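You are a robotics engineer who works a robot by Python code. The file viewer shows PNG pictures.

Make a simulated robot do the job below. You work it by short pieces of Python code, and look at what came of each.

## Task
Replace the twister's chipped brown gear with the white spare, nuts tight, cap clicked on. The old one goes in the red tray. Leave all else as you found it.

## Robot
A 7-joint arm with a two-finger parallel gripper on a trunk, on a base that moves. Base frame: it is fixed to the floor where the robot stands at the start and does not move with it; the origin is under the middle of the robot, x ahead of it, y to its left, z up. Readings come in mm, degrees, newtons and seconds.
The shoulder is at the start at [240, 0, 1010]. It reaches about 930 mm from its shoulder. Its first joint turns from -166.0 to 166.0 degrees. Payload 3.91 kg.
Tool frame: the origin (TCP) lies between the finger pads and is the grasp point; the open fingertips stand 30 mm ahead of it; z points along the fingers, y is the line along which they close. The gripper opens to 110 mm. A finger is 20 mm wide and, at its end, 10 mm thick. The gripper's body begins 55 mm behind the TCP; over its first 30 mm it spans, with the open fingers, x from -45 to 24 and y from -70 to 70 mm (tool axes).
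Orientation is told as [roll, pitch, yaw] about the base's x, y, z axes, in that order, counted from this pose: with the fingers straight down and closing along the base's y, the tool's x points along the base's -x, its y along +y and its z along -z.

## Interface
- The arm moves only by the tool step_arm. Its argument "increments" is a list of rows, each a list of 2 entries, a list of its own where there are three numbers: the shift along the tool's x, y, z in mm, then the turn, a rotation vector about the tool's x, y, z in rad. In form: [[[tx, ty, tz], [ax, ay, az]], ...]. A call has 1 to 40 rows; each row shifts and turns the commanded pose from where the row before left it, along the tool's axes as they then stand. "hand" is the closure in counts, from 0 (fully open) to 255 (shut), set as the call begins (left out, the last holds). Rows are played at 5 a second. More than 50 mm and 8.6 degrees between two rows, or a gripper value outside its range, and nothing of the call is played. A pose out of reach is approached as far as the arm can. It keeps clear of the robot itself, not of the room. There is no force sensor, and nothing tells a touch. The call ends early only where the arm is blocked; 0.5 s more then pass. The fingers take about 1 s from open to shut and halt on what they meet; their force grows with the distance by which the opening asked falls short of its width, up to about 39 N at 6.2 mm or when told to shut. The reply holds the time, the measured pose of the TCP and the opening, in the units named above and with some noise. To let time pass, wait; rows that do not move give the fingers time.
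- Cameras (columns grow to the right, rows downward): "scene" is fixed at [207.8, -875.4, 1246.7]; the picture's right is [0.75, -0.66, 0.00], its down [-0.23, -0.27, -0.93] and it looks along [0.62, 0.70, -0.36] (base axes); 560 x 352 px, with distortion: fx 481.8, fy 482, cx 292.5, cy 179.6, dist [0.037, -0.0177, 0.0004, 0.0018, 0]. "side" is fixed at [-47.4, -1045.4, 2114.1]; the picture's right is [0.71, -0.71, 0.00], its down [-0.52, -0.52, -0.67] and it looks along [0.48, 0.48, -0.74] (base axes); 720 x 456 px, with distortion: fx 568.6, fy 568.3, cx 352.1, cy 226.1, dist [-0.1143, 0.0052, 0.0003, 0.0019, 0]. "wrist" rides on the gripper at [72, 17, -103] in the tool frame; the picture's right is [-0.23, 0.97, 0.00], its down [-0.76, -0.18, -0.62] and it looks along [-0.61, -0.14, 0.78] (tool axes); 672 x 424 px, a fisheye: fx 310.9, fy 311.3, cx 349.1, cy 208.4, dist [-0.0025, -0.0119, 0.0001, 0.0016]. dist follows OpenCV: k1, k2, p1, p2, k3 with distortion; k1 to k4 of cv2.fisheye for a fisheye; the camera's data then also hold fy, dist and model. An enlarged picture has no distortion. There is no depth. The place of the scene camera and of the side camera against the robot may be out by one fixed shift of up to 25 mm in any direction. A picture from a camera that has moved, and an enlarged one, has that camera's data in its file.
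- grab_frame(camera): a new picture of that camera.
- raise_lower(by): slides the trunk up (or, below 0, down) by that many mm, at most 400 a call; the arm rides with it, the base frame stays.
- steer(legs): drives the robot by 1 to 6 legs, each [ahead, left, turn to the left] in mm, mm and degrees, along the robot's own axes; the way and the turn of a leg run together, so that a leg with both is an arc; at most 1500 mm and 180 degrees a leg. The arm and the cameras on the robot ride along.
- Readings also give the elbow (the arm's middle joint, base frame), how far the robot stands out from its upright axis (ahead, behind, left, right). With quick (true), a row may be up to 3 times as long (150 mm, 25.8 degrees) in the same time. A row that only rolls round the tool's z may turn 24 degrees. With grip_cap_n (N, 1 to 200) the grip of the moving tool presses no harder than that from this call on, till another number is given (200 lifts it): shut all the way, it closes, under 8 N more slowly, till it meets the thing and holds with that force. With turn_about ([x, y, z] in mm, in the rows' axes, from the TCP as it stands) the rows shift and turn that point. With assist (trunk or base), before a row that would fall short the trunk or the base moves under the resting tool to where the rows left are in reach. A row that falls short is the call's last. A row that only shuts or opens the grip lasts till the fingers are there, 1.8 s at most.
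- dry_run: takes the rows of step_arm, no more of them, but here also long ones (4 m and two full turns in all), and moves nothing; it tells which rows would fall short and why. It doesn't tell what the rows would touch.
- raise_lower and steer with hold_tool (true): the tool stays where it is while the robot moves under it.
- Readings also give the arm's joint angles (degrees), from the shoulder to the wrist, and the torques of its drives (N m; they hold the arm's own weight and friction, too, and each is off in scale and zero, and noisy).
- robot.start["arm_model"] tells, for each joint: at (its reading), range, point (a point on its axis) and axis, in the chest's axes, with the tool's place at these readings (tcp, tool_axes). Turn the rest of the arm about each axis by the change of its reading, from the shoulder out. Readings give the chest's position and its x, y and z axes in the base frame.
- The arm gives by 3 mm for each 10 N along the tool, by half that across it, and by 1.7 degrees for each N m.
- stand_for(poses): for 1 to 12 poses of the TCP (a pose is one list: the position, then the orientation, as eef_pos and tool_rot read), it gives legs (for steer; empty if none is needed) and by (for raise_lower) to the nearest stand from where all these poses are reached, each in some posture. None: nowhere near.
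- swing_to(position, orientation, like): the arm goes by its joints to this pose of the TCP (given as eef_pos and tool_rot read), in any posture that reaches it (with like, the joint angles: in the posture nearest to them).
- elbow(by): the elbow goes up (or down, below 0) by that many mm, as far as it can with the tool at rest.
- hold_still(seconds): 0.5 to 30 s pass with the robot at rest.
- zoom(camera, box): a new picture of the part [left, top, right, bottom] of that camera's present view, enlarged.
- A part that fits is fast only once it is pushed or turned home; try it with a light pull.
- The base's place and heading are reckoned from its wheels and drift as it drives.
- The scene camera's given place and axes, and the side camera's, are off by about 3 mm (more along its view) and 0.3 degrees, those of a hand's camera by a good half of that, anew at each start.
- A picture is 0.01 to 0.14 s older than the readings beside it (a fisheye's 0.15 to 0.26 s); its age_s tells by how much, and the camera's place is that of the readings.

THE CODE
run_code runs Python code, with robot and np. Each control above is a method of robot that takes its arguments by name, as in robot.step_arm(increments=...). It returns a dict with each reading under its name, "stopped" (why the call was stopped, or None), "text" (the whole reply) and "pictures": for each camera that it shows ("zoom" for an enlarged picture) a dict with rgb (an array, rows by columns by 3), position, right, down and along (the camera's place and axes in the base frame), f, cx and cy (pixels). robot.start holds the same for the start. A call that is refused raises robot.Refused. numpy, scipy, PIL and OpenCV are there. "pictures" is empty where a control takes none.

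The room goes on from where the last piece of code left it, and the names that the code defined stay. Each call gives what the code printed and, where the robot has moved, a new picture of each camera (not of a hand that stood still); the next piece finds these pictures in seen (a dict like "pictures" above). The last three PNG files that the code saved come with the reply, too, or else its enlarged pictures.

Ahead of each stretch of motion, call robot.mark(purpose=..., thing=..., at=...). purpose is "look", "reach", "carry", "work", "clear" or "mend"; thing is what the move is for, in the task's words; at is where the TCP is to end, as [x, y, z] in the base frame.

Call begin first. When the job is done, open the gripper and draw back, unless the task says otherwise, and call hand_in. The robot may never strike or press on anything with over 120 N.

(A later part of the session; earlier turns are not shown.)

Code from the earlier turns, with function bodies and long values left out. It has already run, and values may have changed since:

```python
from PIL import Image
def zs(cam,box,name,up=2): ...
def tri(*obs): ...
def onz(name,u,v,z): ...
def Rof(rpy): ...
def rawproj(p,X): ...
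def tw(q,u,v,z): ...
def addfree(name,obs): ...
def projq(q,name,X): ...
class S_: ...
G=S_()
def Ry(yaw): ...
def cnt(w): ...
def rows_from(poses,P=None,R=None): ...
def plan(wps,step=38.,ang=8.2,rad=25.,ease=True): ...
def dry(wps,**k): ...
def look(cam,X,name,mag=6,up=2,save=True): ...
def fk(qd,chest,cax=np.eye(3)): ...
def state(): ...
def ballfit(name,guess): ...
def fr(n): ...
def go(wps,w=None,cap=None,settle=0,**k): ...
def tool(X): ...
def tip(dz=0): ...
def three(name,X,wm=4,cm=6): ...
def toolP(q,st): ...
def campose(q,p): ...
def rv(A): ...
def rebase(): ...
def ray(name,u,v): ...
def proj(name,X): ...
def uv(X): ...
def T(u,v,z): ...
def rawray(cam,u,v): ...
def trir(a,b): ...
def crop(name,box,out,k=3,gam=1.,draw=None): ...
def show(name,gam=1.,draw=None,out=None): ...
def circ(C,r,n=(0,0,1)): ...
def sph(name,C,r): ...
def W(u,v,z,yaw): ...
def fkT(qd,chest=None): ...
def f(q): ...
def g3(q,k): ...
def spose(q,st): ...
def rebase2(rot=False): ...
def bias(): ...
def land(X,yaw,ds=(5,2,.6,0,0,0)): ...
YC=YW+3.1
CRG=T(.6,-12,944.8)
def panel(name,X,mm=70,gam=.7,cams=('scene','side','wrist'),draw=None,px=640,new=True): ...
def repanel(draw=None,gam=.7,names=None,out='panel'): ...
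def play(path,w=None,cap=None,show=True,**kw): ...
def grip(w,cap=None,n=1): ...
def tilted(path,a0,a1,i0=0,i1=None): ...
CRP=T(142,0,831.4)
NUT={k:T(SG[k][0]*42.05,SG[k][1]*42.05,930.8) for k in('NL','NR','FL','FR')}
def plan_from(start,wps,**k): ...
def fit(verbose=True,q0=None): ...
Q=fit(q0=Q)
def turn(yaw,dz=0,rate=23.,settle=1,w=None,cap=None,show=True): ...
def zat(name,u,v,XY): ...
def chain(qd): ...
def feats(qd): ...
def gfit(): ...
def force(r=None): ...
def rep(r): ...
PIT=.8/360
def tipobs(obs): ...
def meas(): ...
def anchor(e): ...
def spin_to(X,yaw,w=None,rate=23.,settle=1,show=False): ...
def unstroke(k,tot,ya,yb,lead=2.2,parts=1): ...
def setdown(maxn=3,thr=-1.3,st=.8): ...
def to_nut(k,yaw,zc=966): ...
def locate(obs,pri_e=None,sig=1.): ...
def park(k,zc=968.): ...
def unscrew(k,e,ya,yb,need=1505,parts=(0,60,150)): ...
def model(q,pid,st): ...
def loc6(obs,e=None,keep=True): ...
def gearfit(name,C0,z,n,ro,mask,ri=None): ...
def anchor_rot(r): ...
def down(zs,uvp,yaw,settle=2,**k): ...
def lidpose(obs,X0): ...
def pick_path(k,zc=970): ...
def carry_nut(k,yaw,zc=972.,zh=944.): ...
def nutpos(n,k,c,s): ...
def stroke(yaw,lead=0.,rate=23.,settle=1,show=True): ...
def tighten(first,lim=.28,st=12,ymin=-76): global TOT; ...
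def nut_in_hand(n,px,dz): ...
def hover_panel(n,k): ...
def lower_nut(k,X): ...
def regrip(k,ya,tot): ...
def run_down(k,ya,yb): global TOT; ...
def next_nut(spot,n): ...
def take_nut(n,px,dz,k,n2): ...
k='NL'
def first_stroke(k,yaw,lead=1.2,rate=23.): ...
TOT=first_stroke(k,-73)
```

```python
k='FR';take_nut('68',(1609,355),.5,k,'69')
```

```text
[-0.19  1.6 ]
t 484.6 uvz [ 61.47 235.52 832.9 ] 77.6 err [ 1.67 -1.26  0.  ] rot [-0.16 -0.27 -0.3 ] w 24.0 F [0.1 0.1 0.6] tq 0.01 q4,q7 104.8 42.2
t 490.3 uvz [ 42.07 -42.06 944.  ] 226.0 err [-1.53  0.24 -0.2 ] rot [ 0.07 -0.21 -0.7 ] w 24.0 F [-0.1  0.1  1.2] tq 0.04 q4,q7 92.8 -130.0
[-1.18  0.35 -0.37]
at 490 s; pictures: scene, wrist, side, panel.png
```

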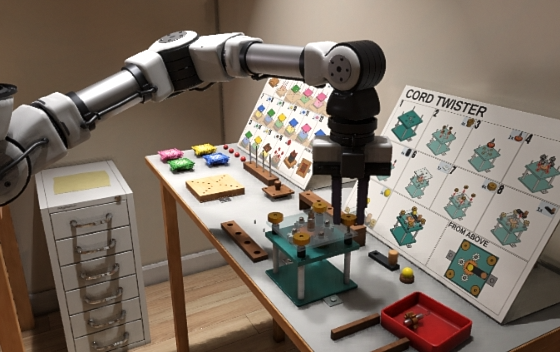

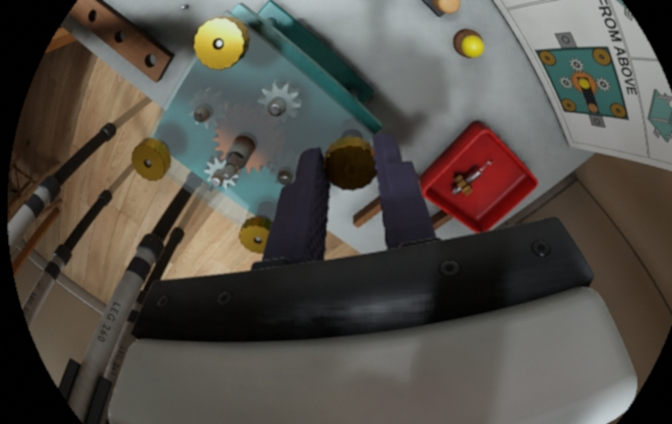

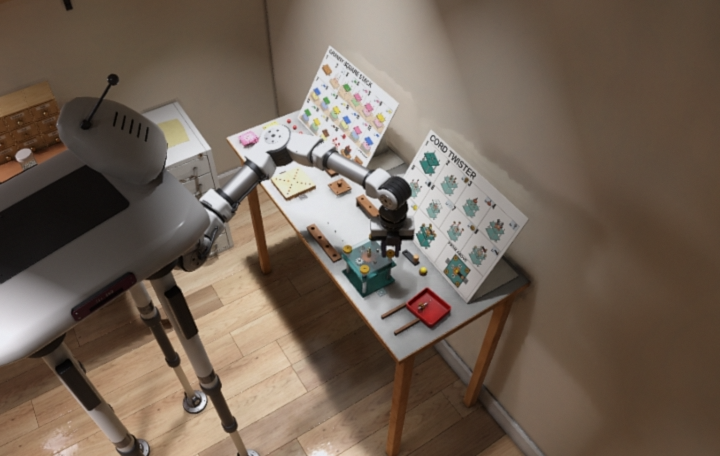

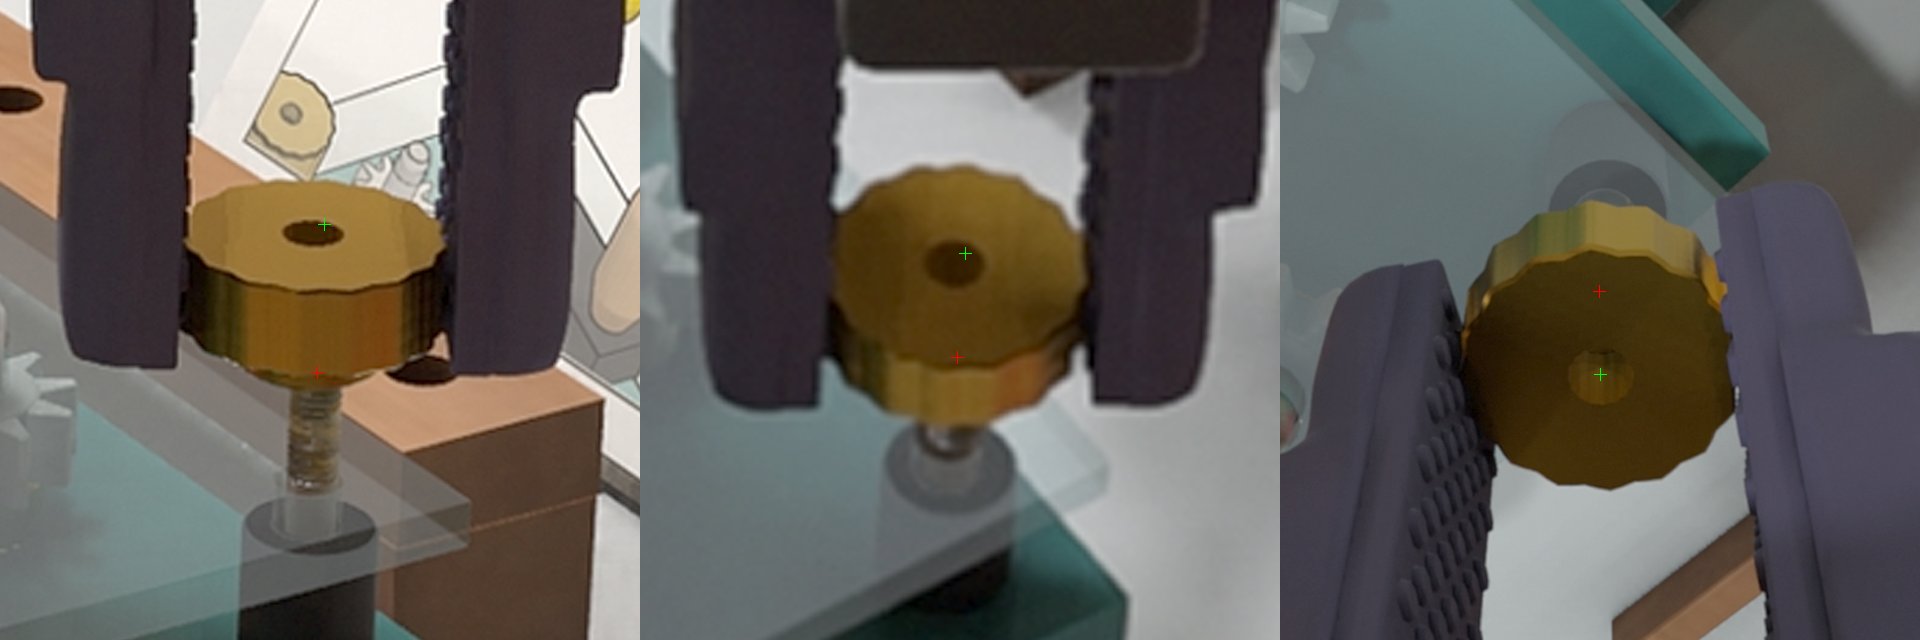

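```python
X=nutpos('69',k,(313,232),(955,264.5))
print(model(Q,'stud:FR',G.n)-NUT[k])
if np.linalg.norm(X[:2]-NUT[k][:2])<2:
    anchor(X+[0,0,20.3]-G.P)
    robot.mark(purpose='carry',thing='nut',at=list(NUT[k]+[0,0,3.3]))
    z0=G.P[2]
    play([np.r_[NUT[k][:2],z,G.yaw] for z in (z0-.2,z0-.6,941.3,940,938.3,936.5,935,934.1,934.1)])
    panel('70',np.r_[NUT[k][:2],908],mm=60,draw=[([np.r_[NUT[k][:2],913.8]],(255,0,0))])
```

```text
hole [ 718.85 -415.43  923.51] [0.1, 0.1] off stud [-1.5  -0.08] tool z 20.492302077895147
 z if on axis (np.float64(922.96), 1.0) (np.float64(922.05), 0.81)
[  0.01  -0.02 -22.33]
t 492.3 uvz [ 42.07 -42.06 934.1 ] 226.0 err [ 1.07 -0.66  0.3 ] rot [ 0.07 -0.21 -0.5 ] w 24.0 F [ 0.8 -0.7  1.1] tq -0.03 q4,q7 93.0 -130.0
at 492 s; pictures: scene, wrist, side, panel.png
```

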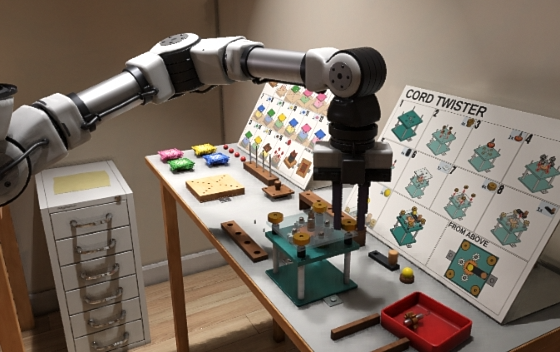

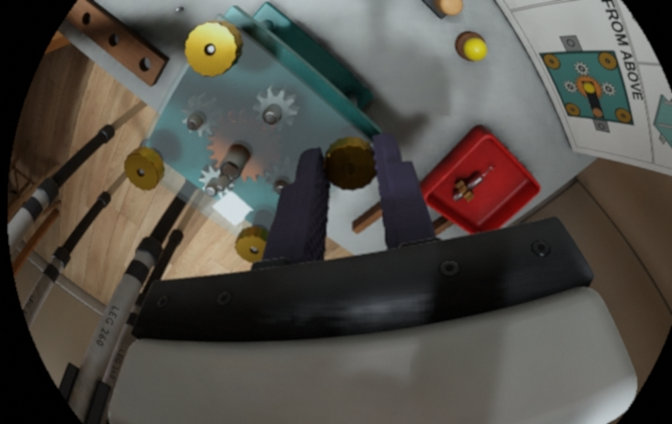

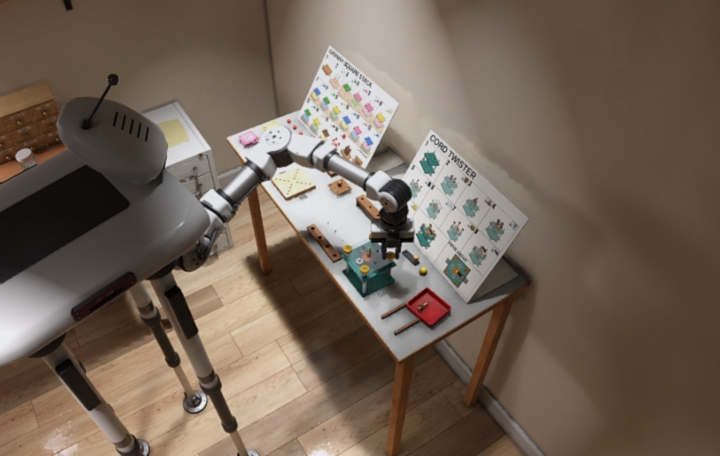

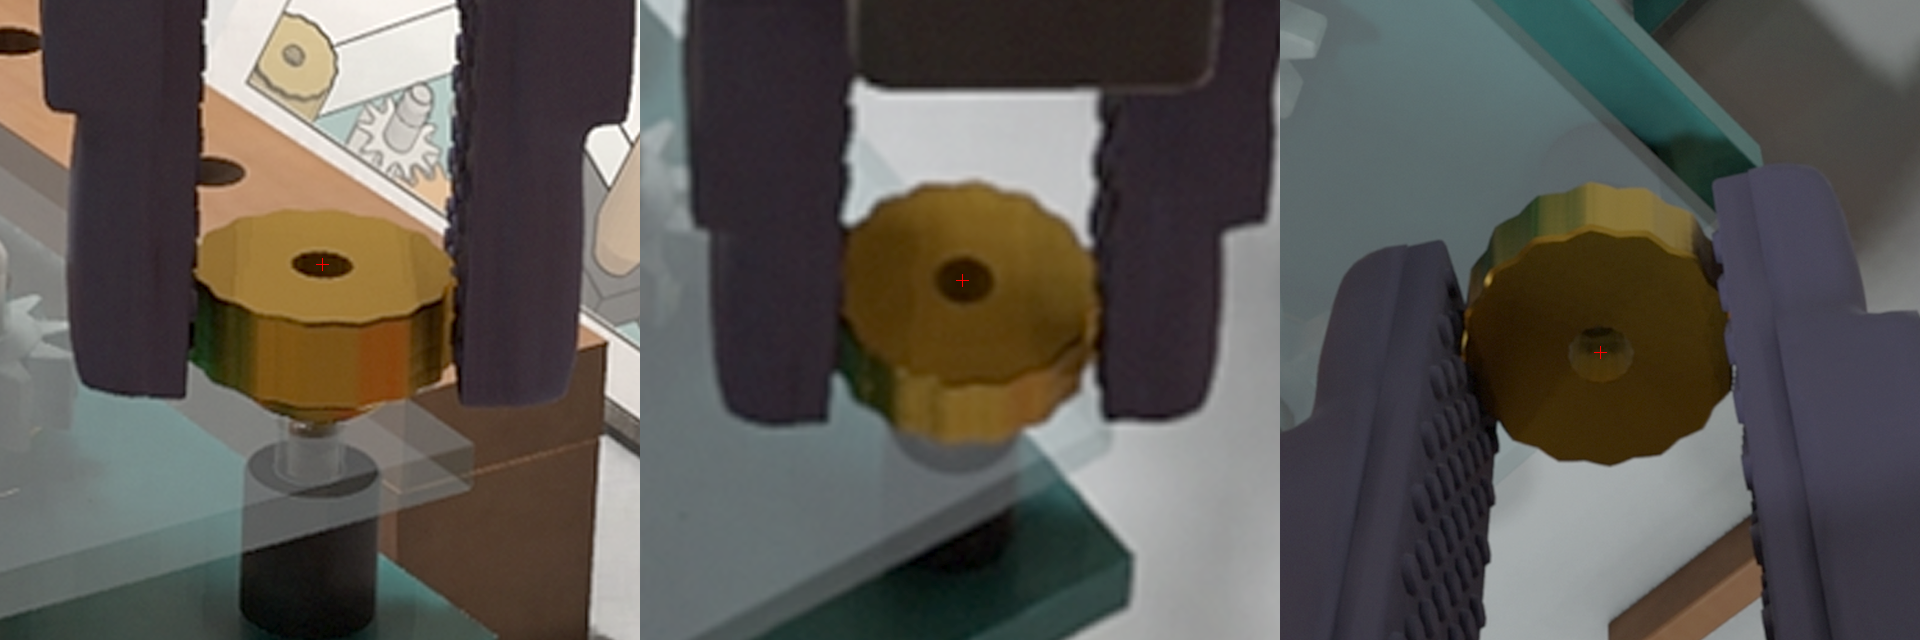

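```python
robot.mark(purpose='work',thing='nut',at=list(NUT[k]))
TOT=first_stroke(k,-67,lead=1.3)
panel('71',np.r_[NUT[k][:2],908],mm=60,draw=[([np.r_[NUT[k][:2],913.8-TOT*PIT]],(255,0,0))])
```

```text
t 495.6 uvz [ 42.07 -42.06 932.15] -67.0 err [ 1.37 -0.46  2.35] rot [-0.04  0.09 -0.4 ] w 24.0 F [ 1.6 -1.4 -5. ] tq 0.03 q4,q7 92.8 160.6
at 496 s; pictures: scene, wrist, side, panel.png
```

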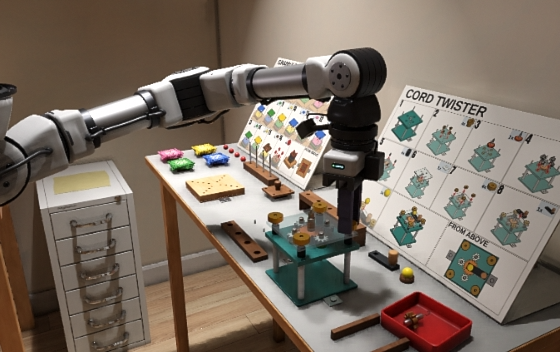

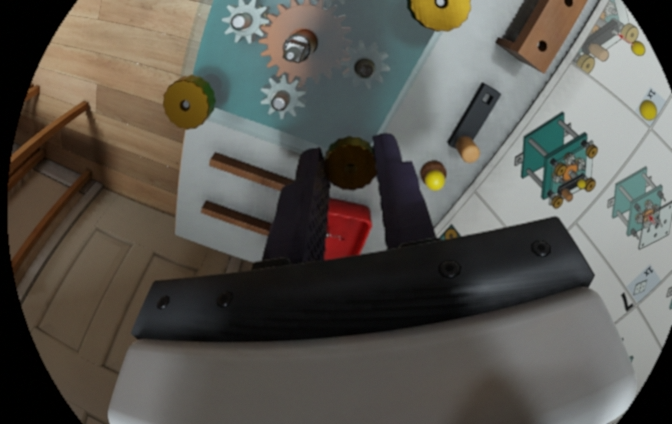

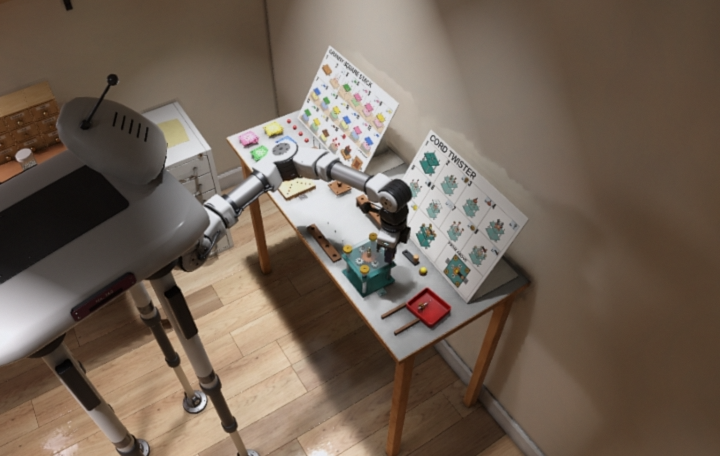

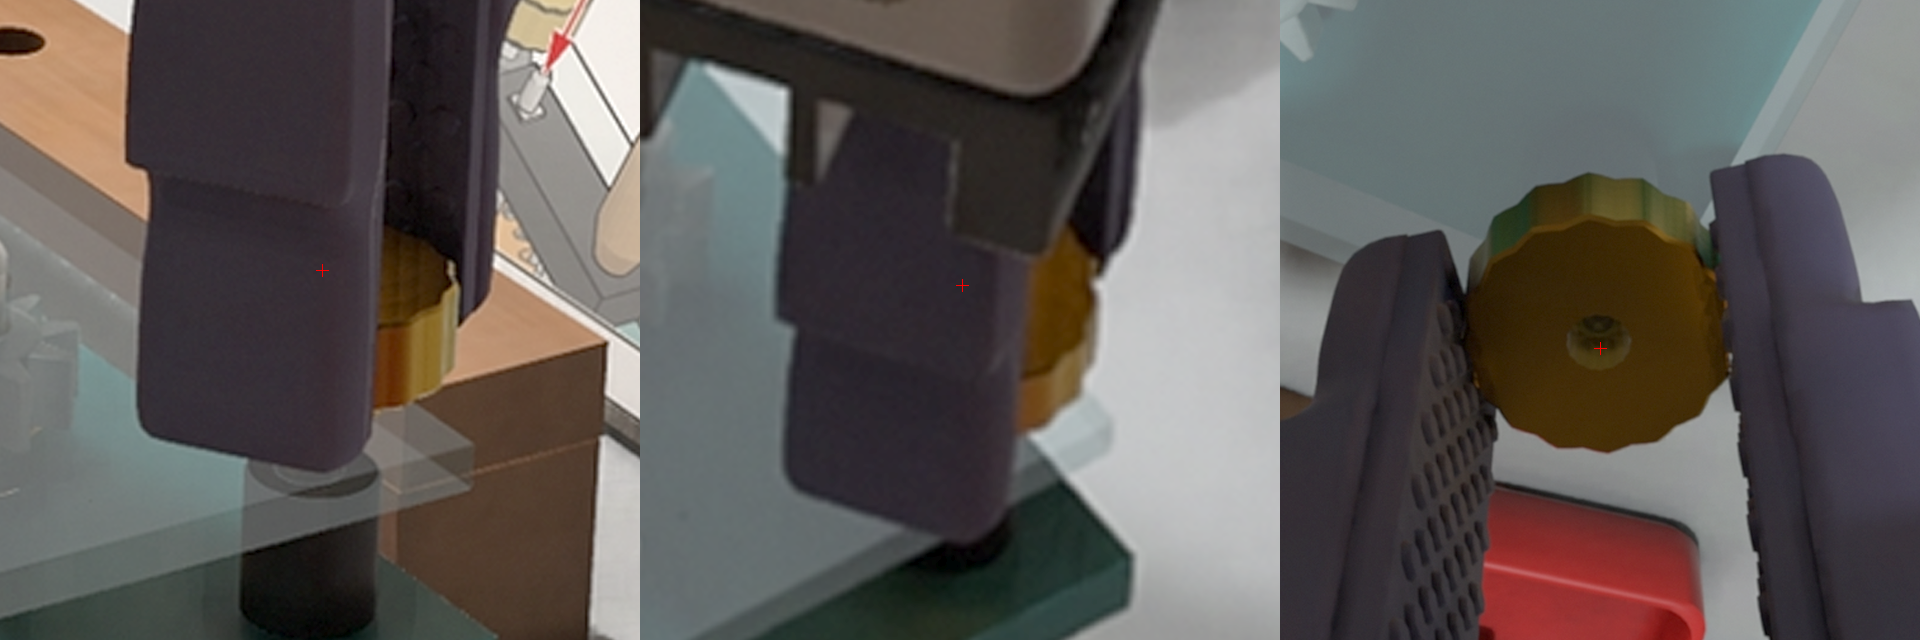

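```python
run_down(k,254,-67)
panel('72',np.r_[NUT[k][:2],908],mm=60,draw=[([np.r_[NUT[k][:2],910.5]],(255,0,0))])
```

```text
free err [ 0.06 -0.93  0.15]
t 505.3 uvz [ 42.09 -42.15 932.81] -67.0 err [ 1.26 -1.17 -0.51] rot [-0.08  0.18 -0.2 ] w 23.4 F [0.6 0.2 6. ] tq -0.05 q4,q7 92.9 160.4
  free err [ 1.23 -0.1   1.14]
t 515.9 uvz [ 42.19 -42.05 932.59] -67.0 err [-0.86 -0.25  0.61] rot [ 0.04 -0.09 -0.6 ] w 23.3 F [0.3 0.  5.8] tq -0.05 q4,q7 93.1 160.6
  free err [ 0.7  -0.36  0.24]
t 526.3 uvz [ 42.14 -42.09 931.43] -67.0 err [-0.1   0.38  1.37] rot [ 0.   0.  -0.4] w 23.7 F [ 0.7 -0.3  5.9] tq -0.05 q4,q7 93.1 160.4
  free err [ 0.76 -0.77  1.56]
t 535.7 uvz [ 42.16 -42.12 931.67] 65.0 err [-0.21 -0.98  0.73] rot [ 0.13  0.05 -0.6 ] w 23.8 F [ 0.9 -0.3  5.8] tq -0.05 q4,q7 92.9 28.9
t 536.3 uvz [ 42.16 -42.12 931.64] 53.0 err [-0.01 -0.88  0.96] rot [ 0.14  0.02 -0.1 ] w 23.4 F [ 0.9 -0.4  5.5] tq 0.14 q4,q7 92.9 40.4
    total 1457.0
t 536.9 uvz [ 42.16 -42.12 931.62] 41.0 err [-0.01 -0.88  1.18] rot [ 0.07 -0.08 -0.3 ] w 23.3 F [ 0.7 -0.5  5.5] tq 0.26 q4,q7 93.0 52.4
    total 1469.0
t 537.6 uvz [ 42.16 -42.12 931.59] 29.0 err [-0.01 -0.98  1.31] rot [0.  0.  0.2] w 23.3 F [ 0.5 -0.4  3.2] tq 0.38 q4,q7 92.9 64.4
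    total 1481.0
at 538 s; pictures: scene, wrist, side, panel.png
```

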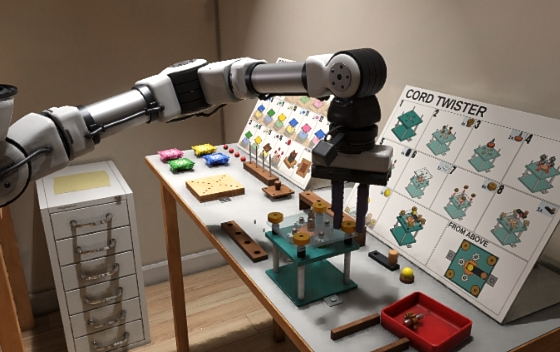

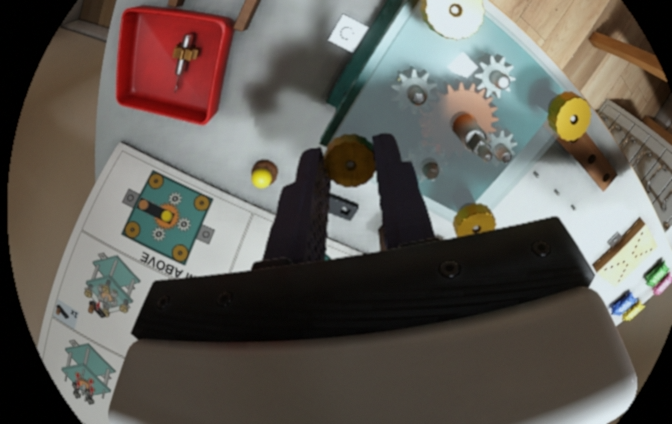

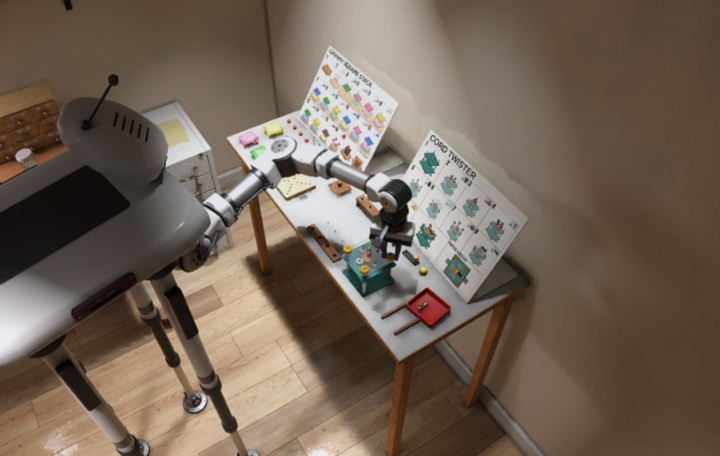

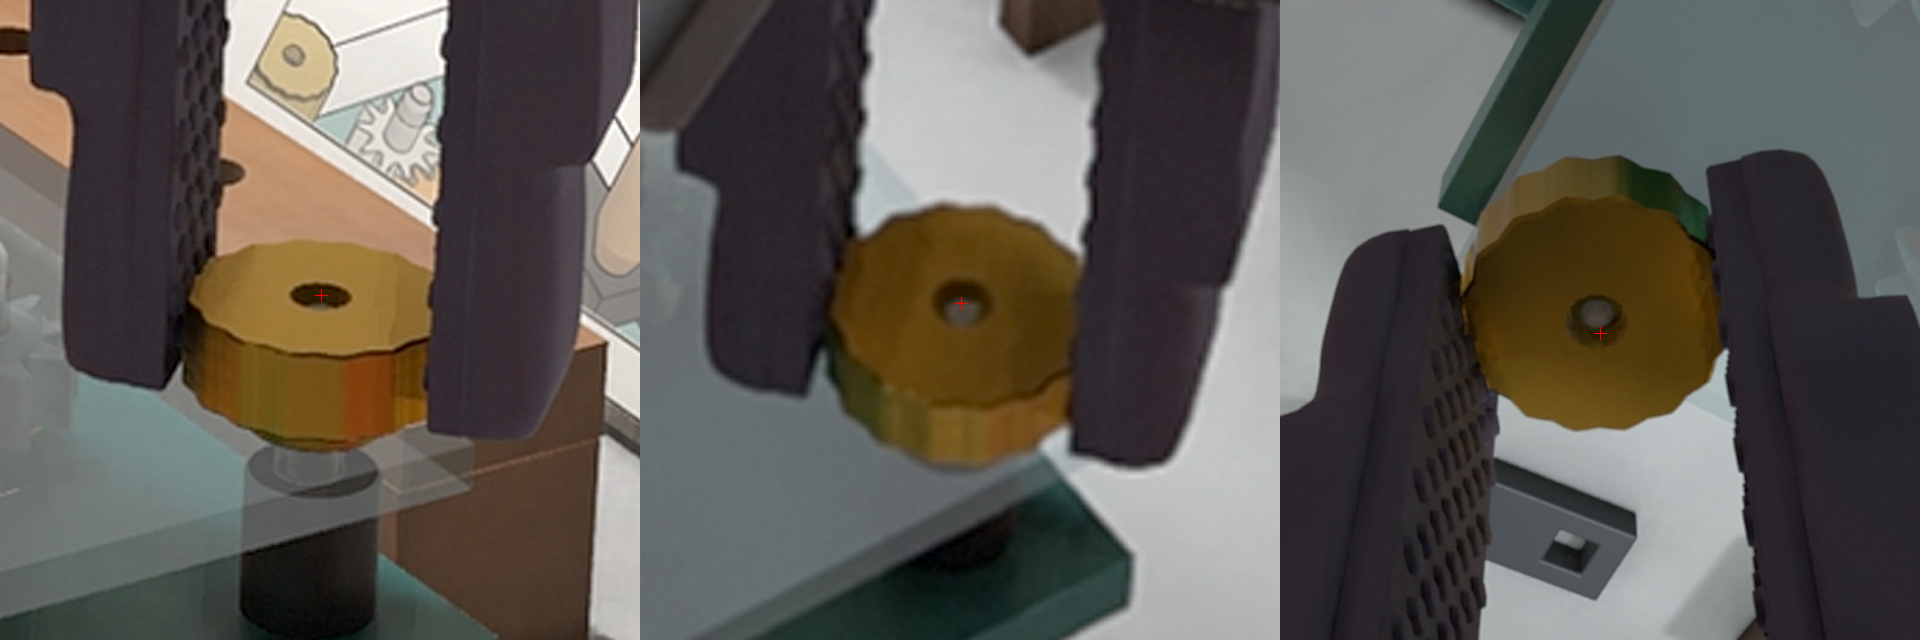

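```python
print(CRG,CRP,YC)
panel('73',T(0,0,920),mm=30)
Image.open('panel.png').save('p73.png')
panel('74',T(141.5,-12,808),mm=90)
Image.open('panel.png').save('p74.png')
import os;os.remove('panel.png')
```

```text
[ 686.31 -377.1   944.8 ] [ 826.99 -395.72  831.4 ] 80.69999999999999
at 538 s; pictures: p73.png, p74.png
```

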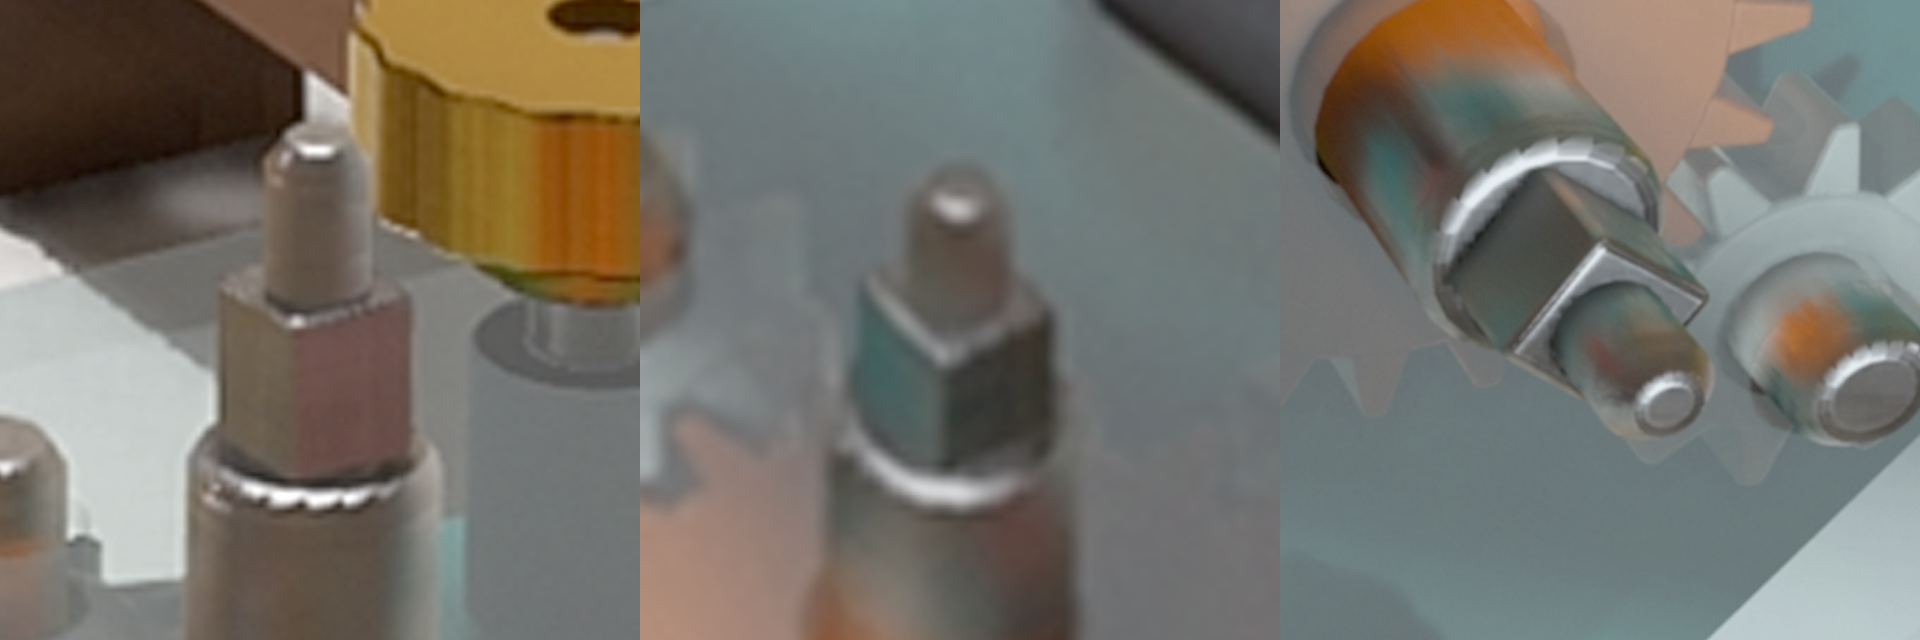

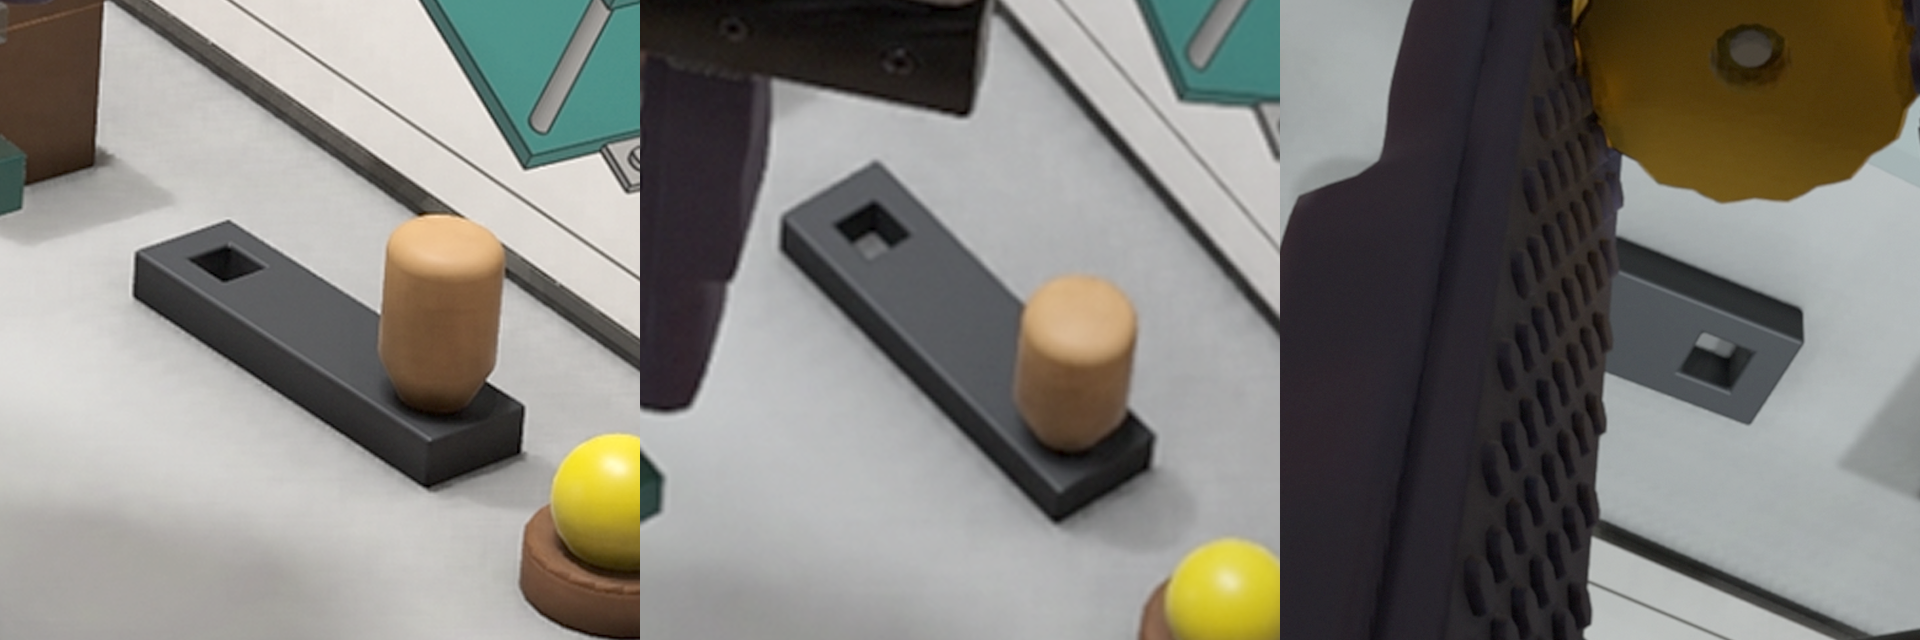

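```python
pts={'end_near':((135,251),(781,216)),'end_far':((229,221),(876,161)),'knob_near':((429,441),(1056,491)),'knob_far':((523,404),(1155,432)),
'h_l':((188,258),(833,228)),'h_t':((230,245),(876,201)),'h_r':((268,267),(911,234)),'h_b':((226,281),(868,260)),
'kn_bot':((429,487),(1056,522))}
PP={}
for n,(c,s) in pts.items():
    X,res=tri(('c74',*c),('s74',s[0]-640,s[1]));PP[n]=X;print(n,uv(X),res, uv(onz('c74',*c,806.5)),uv(onz('s74',s[0]-640,s[1],806.5)))
# square
for n,(c,s,w) in {'near':((296,318),(943,356),(1516,350)),'right':((411,295),(1052,305),(1602,243)),'left':((220,285),(866,280),None)}.items():
    print(n,uv(onz('c73',*c,921.5)),uv(onz('s73',s[0]-640,s[1],921.5)))
e=meas();print(e)
for w in ((1511,352),(1602,239),(1708,300)):
    print(uv(onz('w73',w[0]-1280,w[1],921.5-e[2])))
print(uv(onz('w73',1669-1280,403,929.4-e[2])),uv(tri(('c73',314,135),('s73',957-640,190))[0]))
```

```text
end_near [132.03  17.71 806.91] [0.1, 0.1] [132.39  18.35 806.5 ] [132.36  17.89 806.5 ]
end_far [149.71  18.79 806.53] [0.0, 0.0] [149.75  18.83 806.5 ] [149.73  18.81 806.5 ]
knob_near [135.34 -43.04 806.49] [0.1, 0.1] [135.38 -43.08 806.5 ] [135.29 -43.   806.5 ]
knob_far [153.03 -42.   806.61] [0.2, 0.2] [153.02 -41.74 806.5 ] [153.23 -42.07 806.5 ]
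h_l [136.61  11.47 807.59] [0.1, 0.1] [137.81  13.02 806.5 ] [137.26  12.12 806.5 ]
h_t [145.13  12.66 806.81] [0.0, 0.0] [145.46  13.12 806.5 ] [145.33  12.83 806.5 ]
h_r [145.79   5.   806.81] [0.1, 0.1] [146.23   5.38 806.5 ] [145.9    5.25 806.5 ]
h_b [137.66   4.25 807.14] [0.1, 0.1] [138.45   5.09 806.5 ] [137.95   4.69 806.5 ]
kn_bot [136.03 -43.06 799.09] [0.0, 0.0] [127.7  -52.31 806.5 ] [132.   -47.39 806.5 ]
near [ -2.6   -2.11 921.5 ] [ -2.58  -2.41 921.5 ]
right [  3.42  -2.52 921.5 ] [  3.44  -2.59 921.5 ]
left [ -3.82   2.78 921.5 ] [ -3.04   3.39 921.5 ]
[ 0.49 -0.74  1.71]
[  3.29  -2.32 919.79]
[ -3.04  -2.71 919.79]
[ -3.11   3.88 919.79]
[ -0.     0.44 927.69] [ -0.28   0.23 929.42]
at 538 s; pictures: none, as the robot has not moved
```

```python
robot.mark(purpose='clear',thing='nut',at=list(G.P+[0,0,25]))
play([G.last],w=34,show=False);e=meas();print('free',e);anchor(e*[.3,.3,.8])
CU,CV=142.7,-10.2
robot.mark(purpose='reach',thing='crank',at=list(T(CU,CV,830.4)))
P=G.P.copy();y0=G.yaw
p1=[np.r_[P+[0,0,d],y0] for d in (2,7,14)]
p2=plan_from(p1[-1],[(P[0],P[1],957,y0+.08*(YC-y0)),W(CU,CV,950,YC),W(CU,CV,846,YC)],rad=26)[:-1]+land(T(CU,CV,836),YC,(4.5,1.6,.4,0,0,0))
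print(np.array([np.r_[uv(x[:3]),x[3]] for x in p1+p2]).round(1))
play(p1+p2);e=meas();print(e)
panel('75',G.P-[0,0,29],mm=80)
```

```text
free [ 0.17 -0.4   1.16]
[[ 42.2 -42.2 934.5  29. ]
 [ 42.2 -42.2 939.5  29. ]
 [ 42.2 -42.2 946.5  29. ]
 [ 42.5 -42.2 953.   31.7]
 [ 51.1 -39.4 955.6  37. ]
 [ 66.6 -34.5 955.3  44.7]
 [ 82.7 -29.3 954.2  52.3]
 [ 98.9 -24.2 953.1  60. ]
 [115.  -19.  951.9  67.6]
 [131.2 -13.9 948.   75.2]
 [142.7 -10.2 922.9  80.7]
 [142.7 -10.2 887.4  80.7]
 [142.7 -10.2 862.6  80.7]
 [142.7 -10.2 850.3  80.7]
 [142.7 -10.2 840.5  80.7]
 [142.7 -10.2 837.6  80.7]
 [142.7 -10.2 836.4  80.7]
 [142.7 -10.2 836.   80.7]
 [142.7 -10.2 836.   80.7]
 [142.7 -10.2 836.   80.7]]
t 543.1 uvz [142.7 -10.2 836. ] 80.7 err [ 1.23 -1.01  0.8 ] rot [ 0.08 -0.12 -0.6 ] w 34.4 F [-0.1  0.1  0.1] tq 0.01 q4,q7 75.5 29.8
[ 0.87 -1.1   1.35]
at 543 s; pictures: scene, wrist, side, panel.png
```

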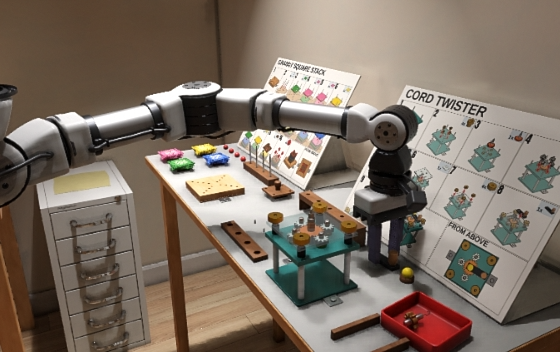

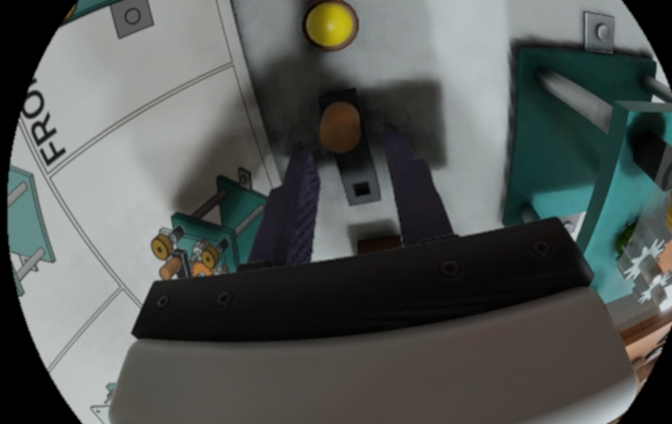

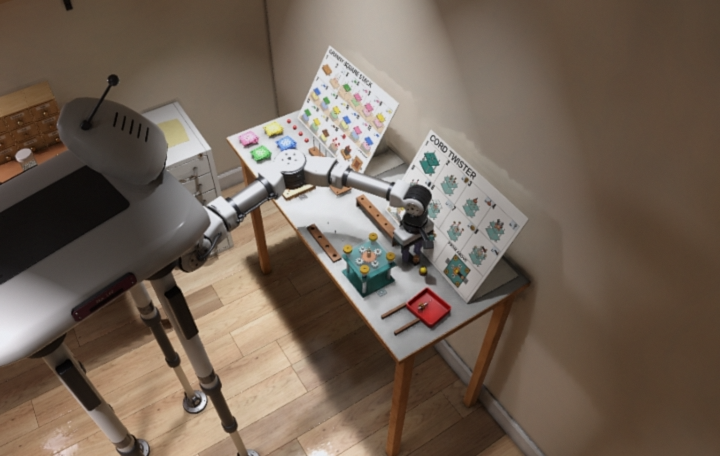

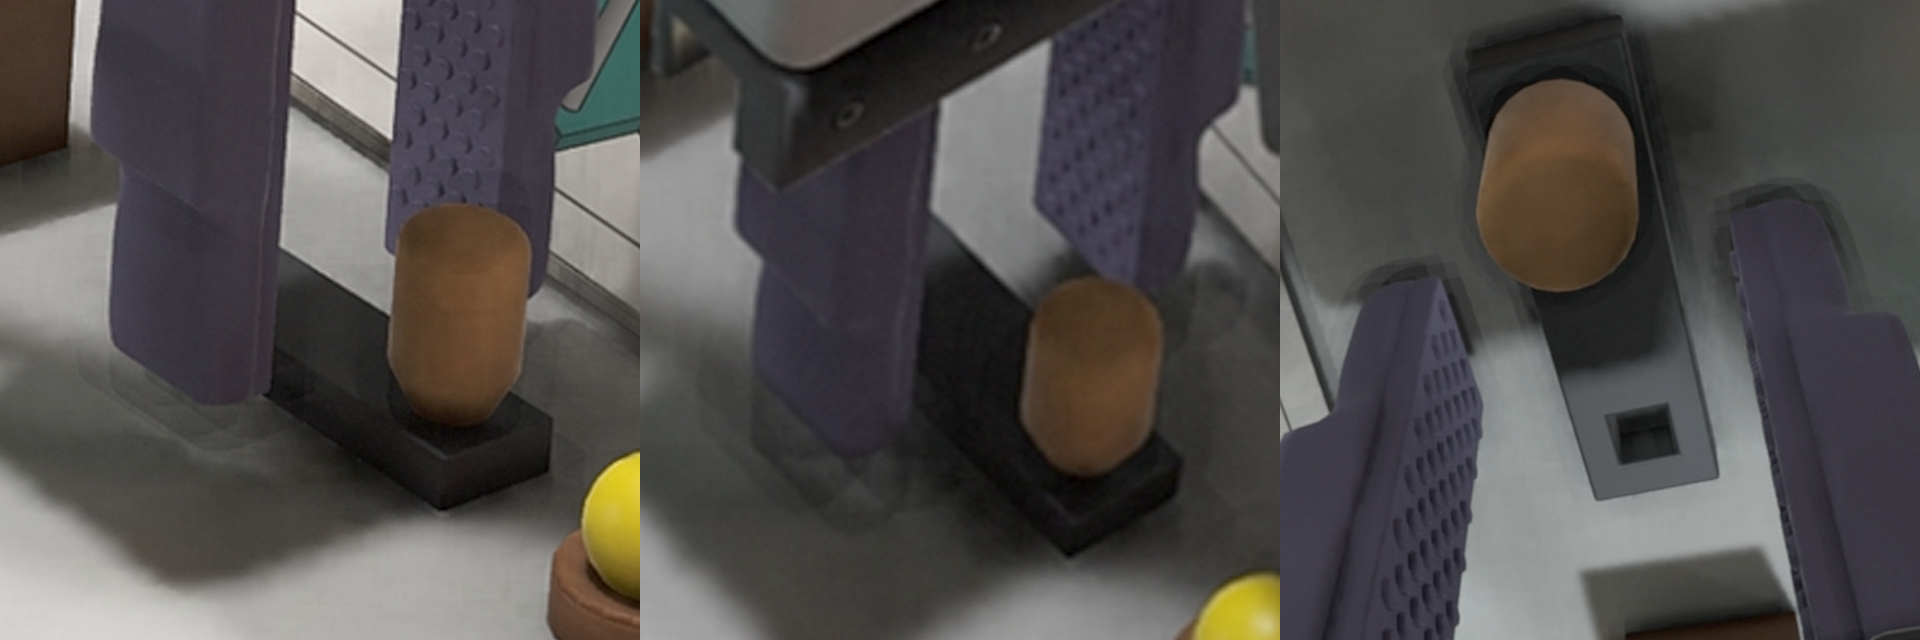

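```python
CRK={'ef':T(149.73,18.8,806.6),'en':T(132.2,17.95,806.6),'kf':T(153.05,-41.9,806.6),'kn':T(135.35,-43.0,806.6)}
x=locate([('w75',1596-1280,499,CRK['ef']),('w75',1718-1280,477,CRK['en']),('w75',1468-1280,72,CRK['kf']),('w75',1622-1280,37,CRK['kn'])],pri_e=e)
tips=[model(Q,f'tip:{a}:{b}',G.n) for a in (-1,1) for b in (-1,1)]
print([uv(t) for t in tips])
repanel(draw=[([t+x],(255,0,0)) for t in tips]+[([t],(0,255,0)) for t in tips],gam=.6)
for t in tips: print(proj('c75',t+x),proj('s75',t+x)+[640,0])
```

```text
hand offset [1.26 0.14 0.67] res [-1.9 -0.7 -1.1 -0.7  0.1  1.9  2.2 -0.6  0.5  1.8 -1. ]
[array([160.23,   0.26, 805.97]), array([123.96,  -1.75, 806.02]), array([161.3 , -18.99, 805.98]), array([125.03, -21.  , 806.02])]
[381.25 248.53] [1027.49  202.66]
[163.2  324.78] [803.97 333.79]
[486.86 312.92] [1126.62  298.64]
[267.11 391.96] [902.54 431.41]
at 543 s; pictures: panel.png
```

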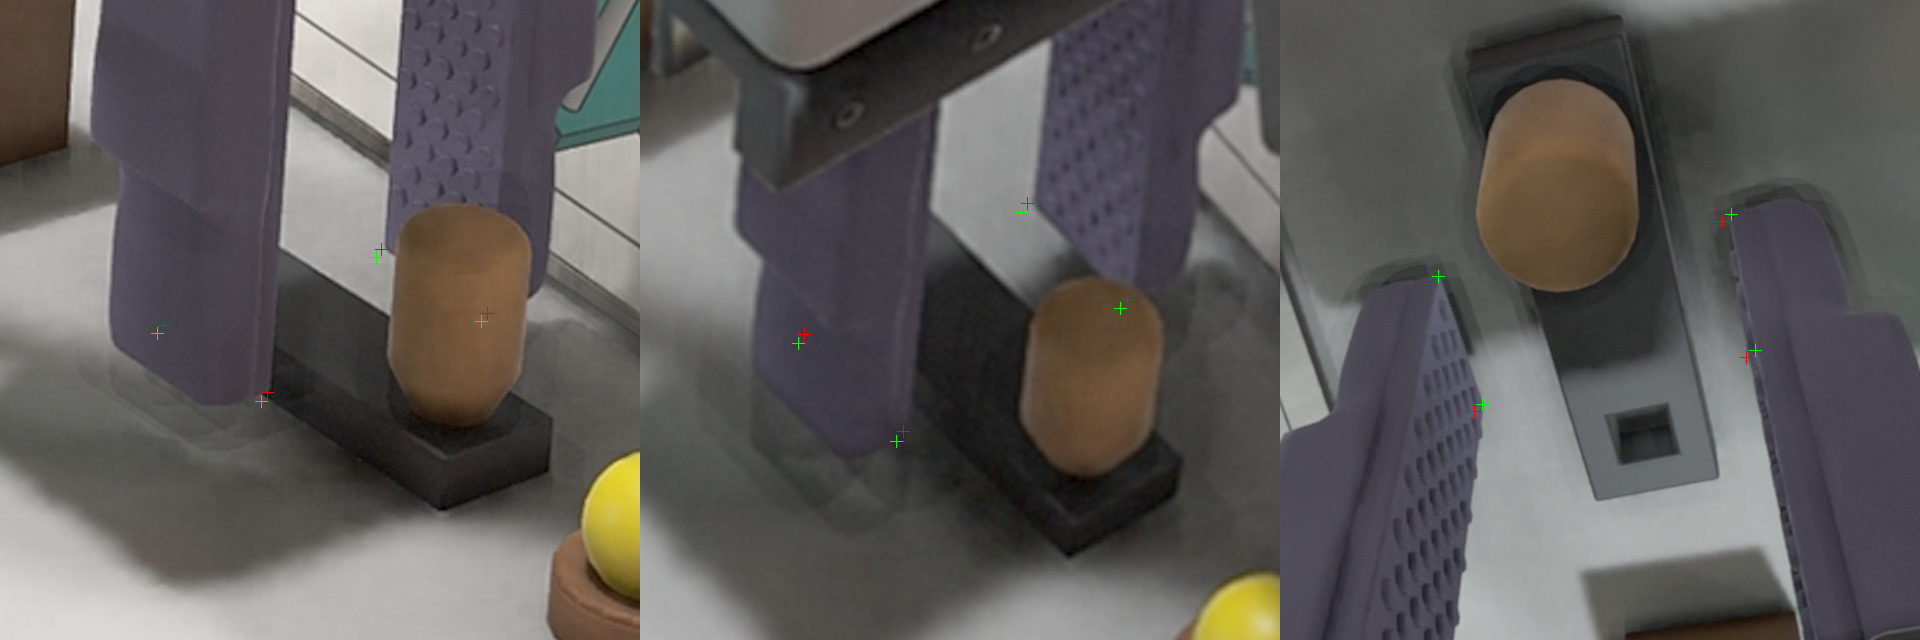

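```python
anchor(np.array([1.3,.1,.7]))
robot.mark(purpose='reach',thing='crank',at=list(T(CU,CV,830.3)))
down([834.5,831.8,830.6,830.3],(CU,CV),YC,settle=0,w=26)
grip(0,cap=200)
print(meas())
panel('76',G.P-[0,0,24],mm=80)
```

```text
t 544.2 uvz [142.7 -10.2 830.3] 80.7 err [-2.97 -2.11  1.2 ] rot [ 0.08 -0.12 -0.6 ] w 26.3 F [ 0.2 -0.2 -0.5] tq -0.02 q4,q7 76.0 29.5
t 545.0 uvz [142.7 -10.2 830.3] 80.7 err [-2.97 -2.11  1.1 ] rot [ 0.08 -0.12 -0.6 ] w 16.7 F [0.1 0.1 0.2] tq 0.02 q4,q7 76.0 29.5
[-1.54 -2.    0.52]
at 545 s; pictures: scene, wrist, side, panel.png
```

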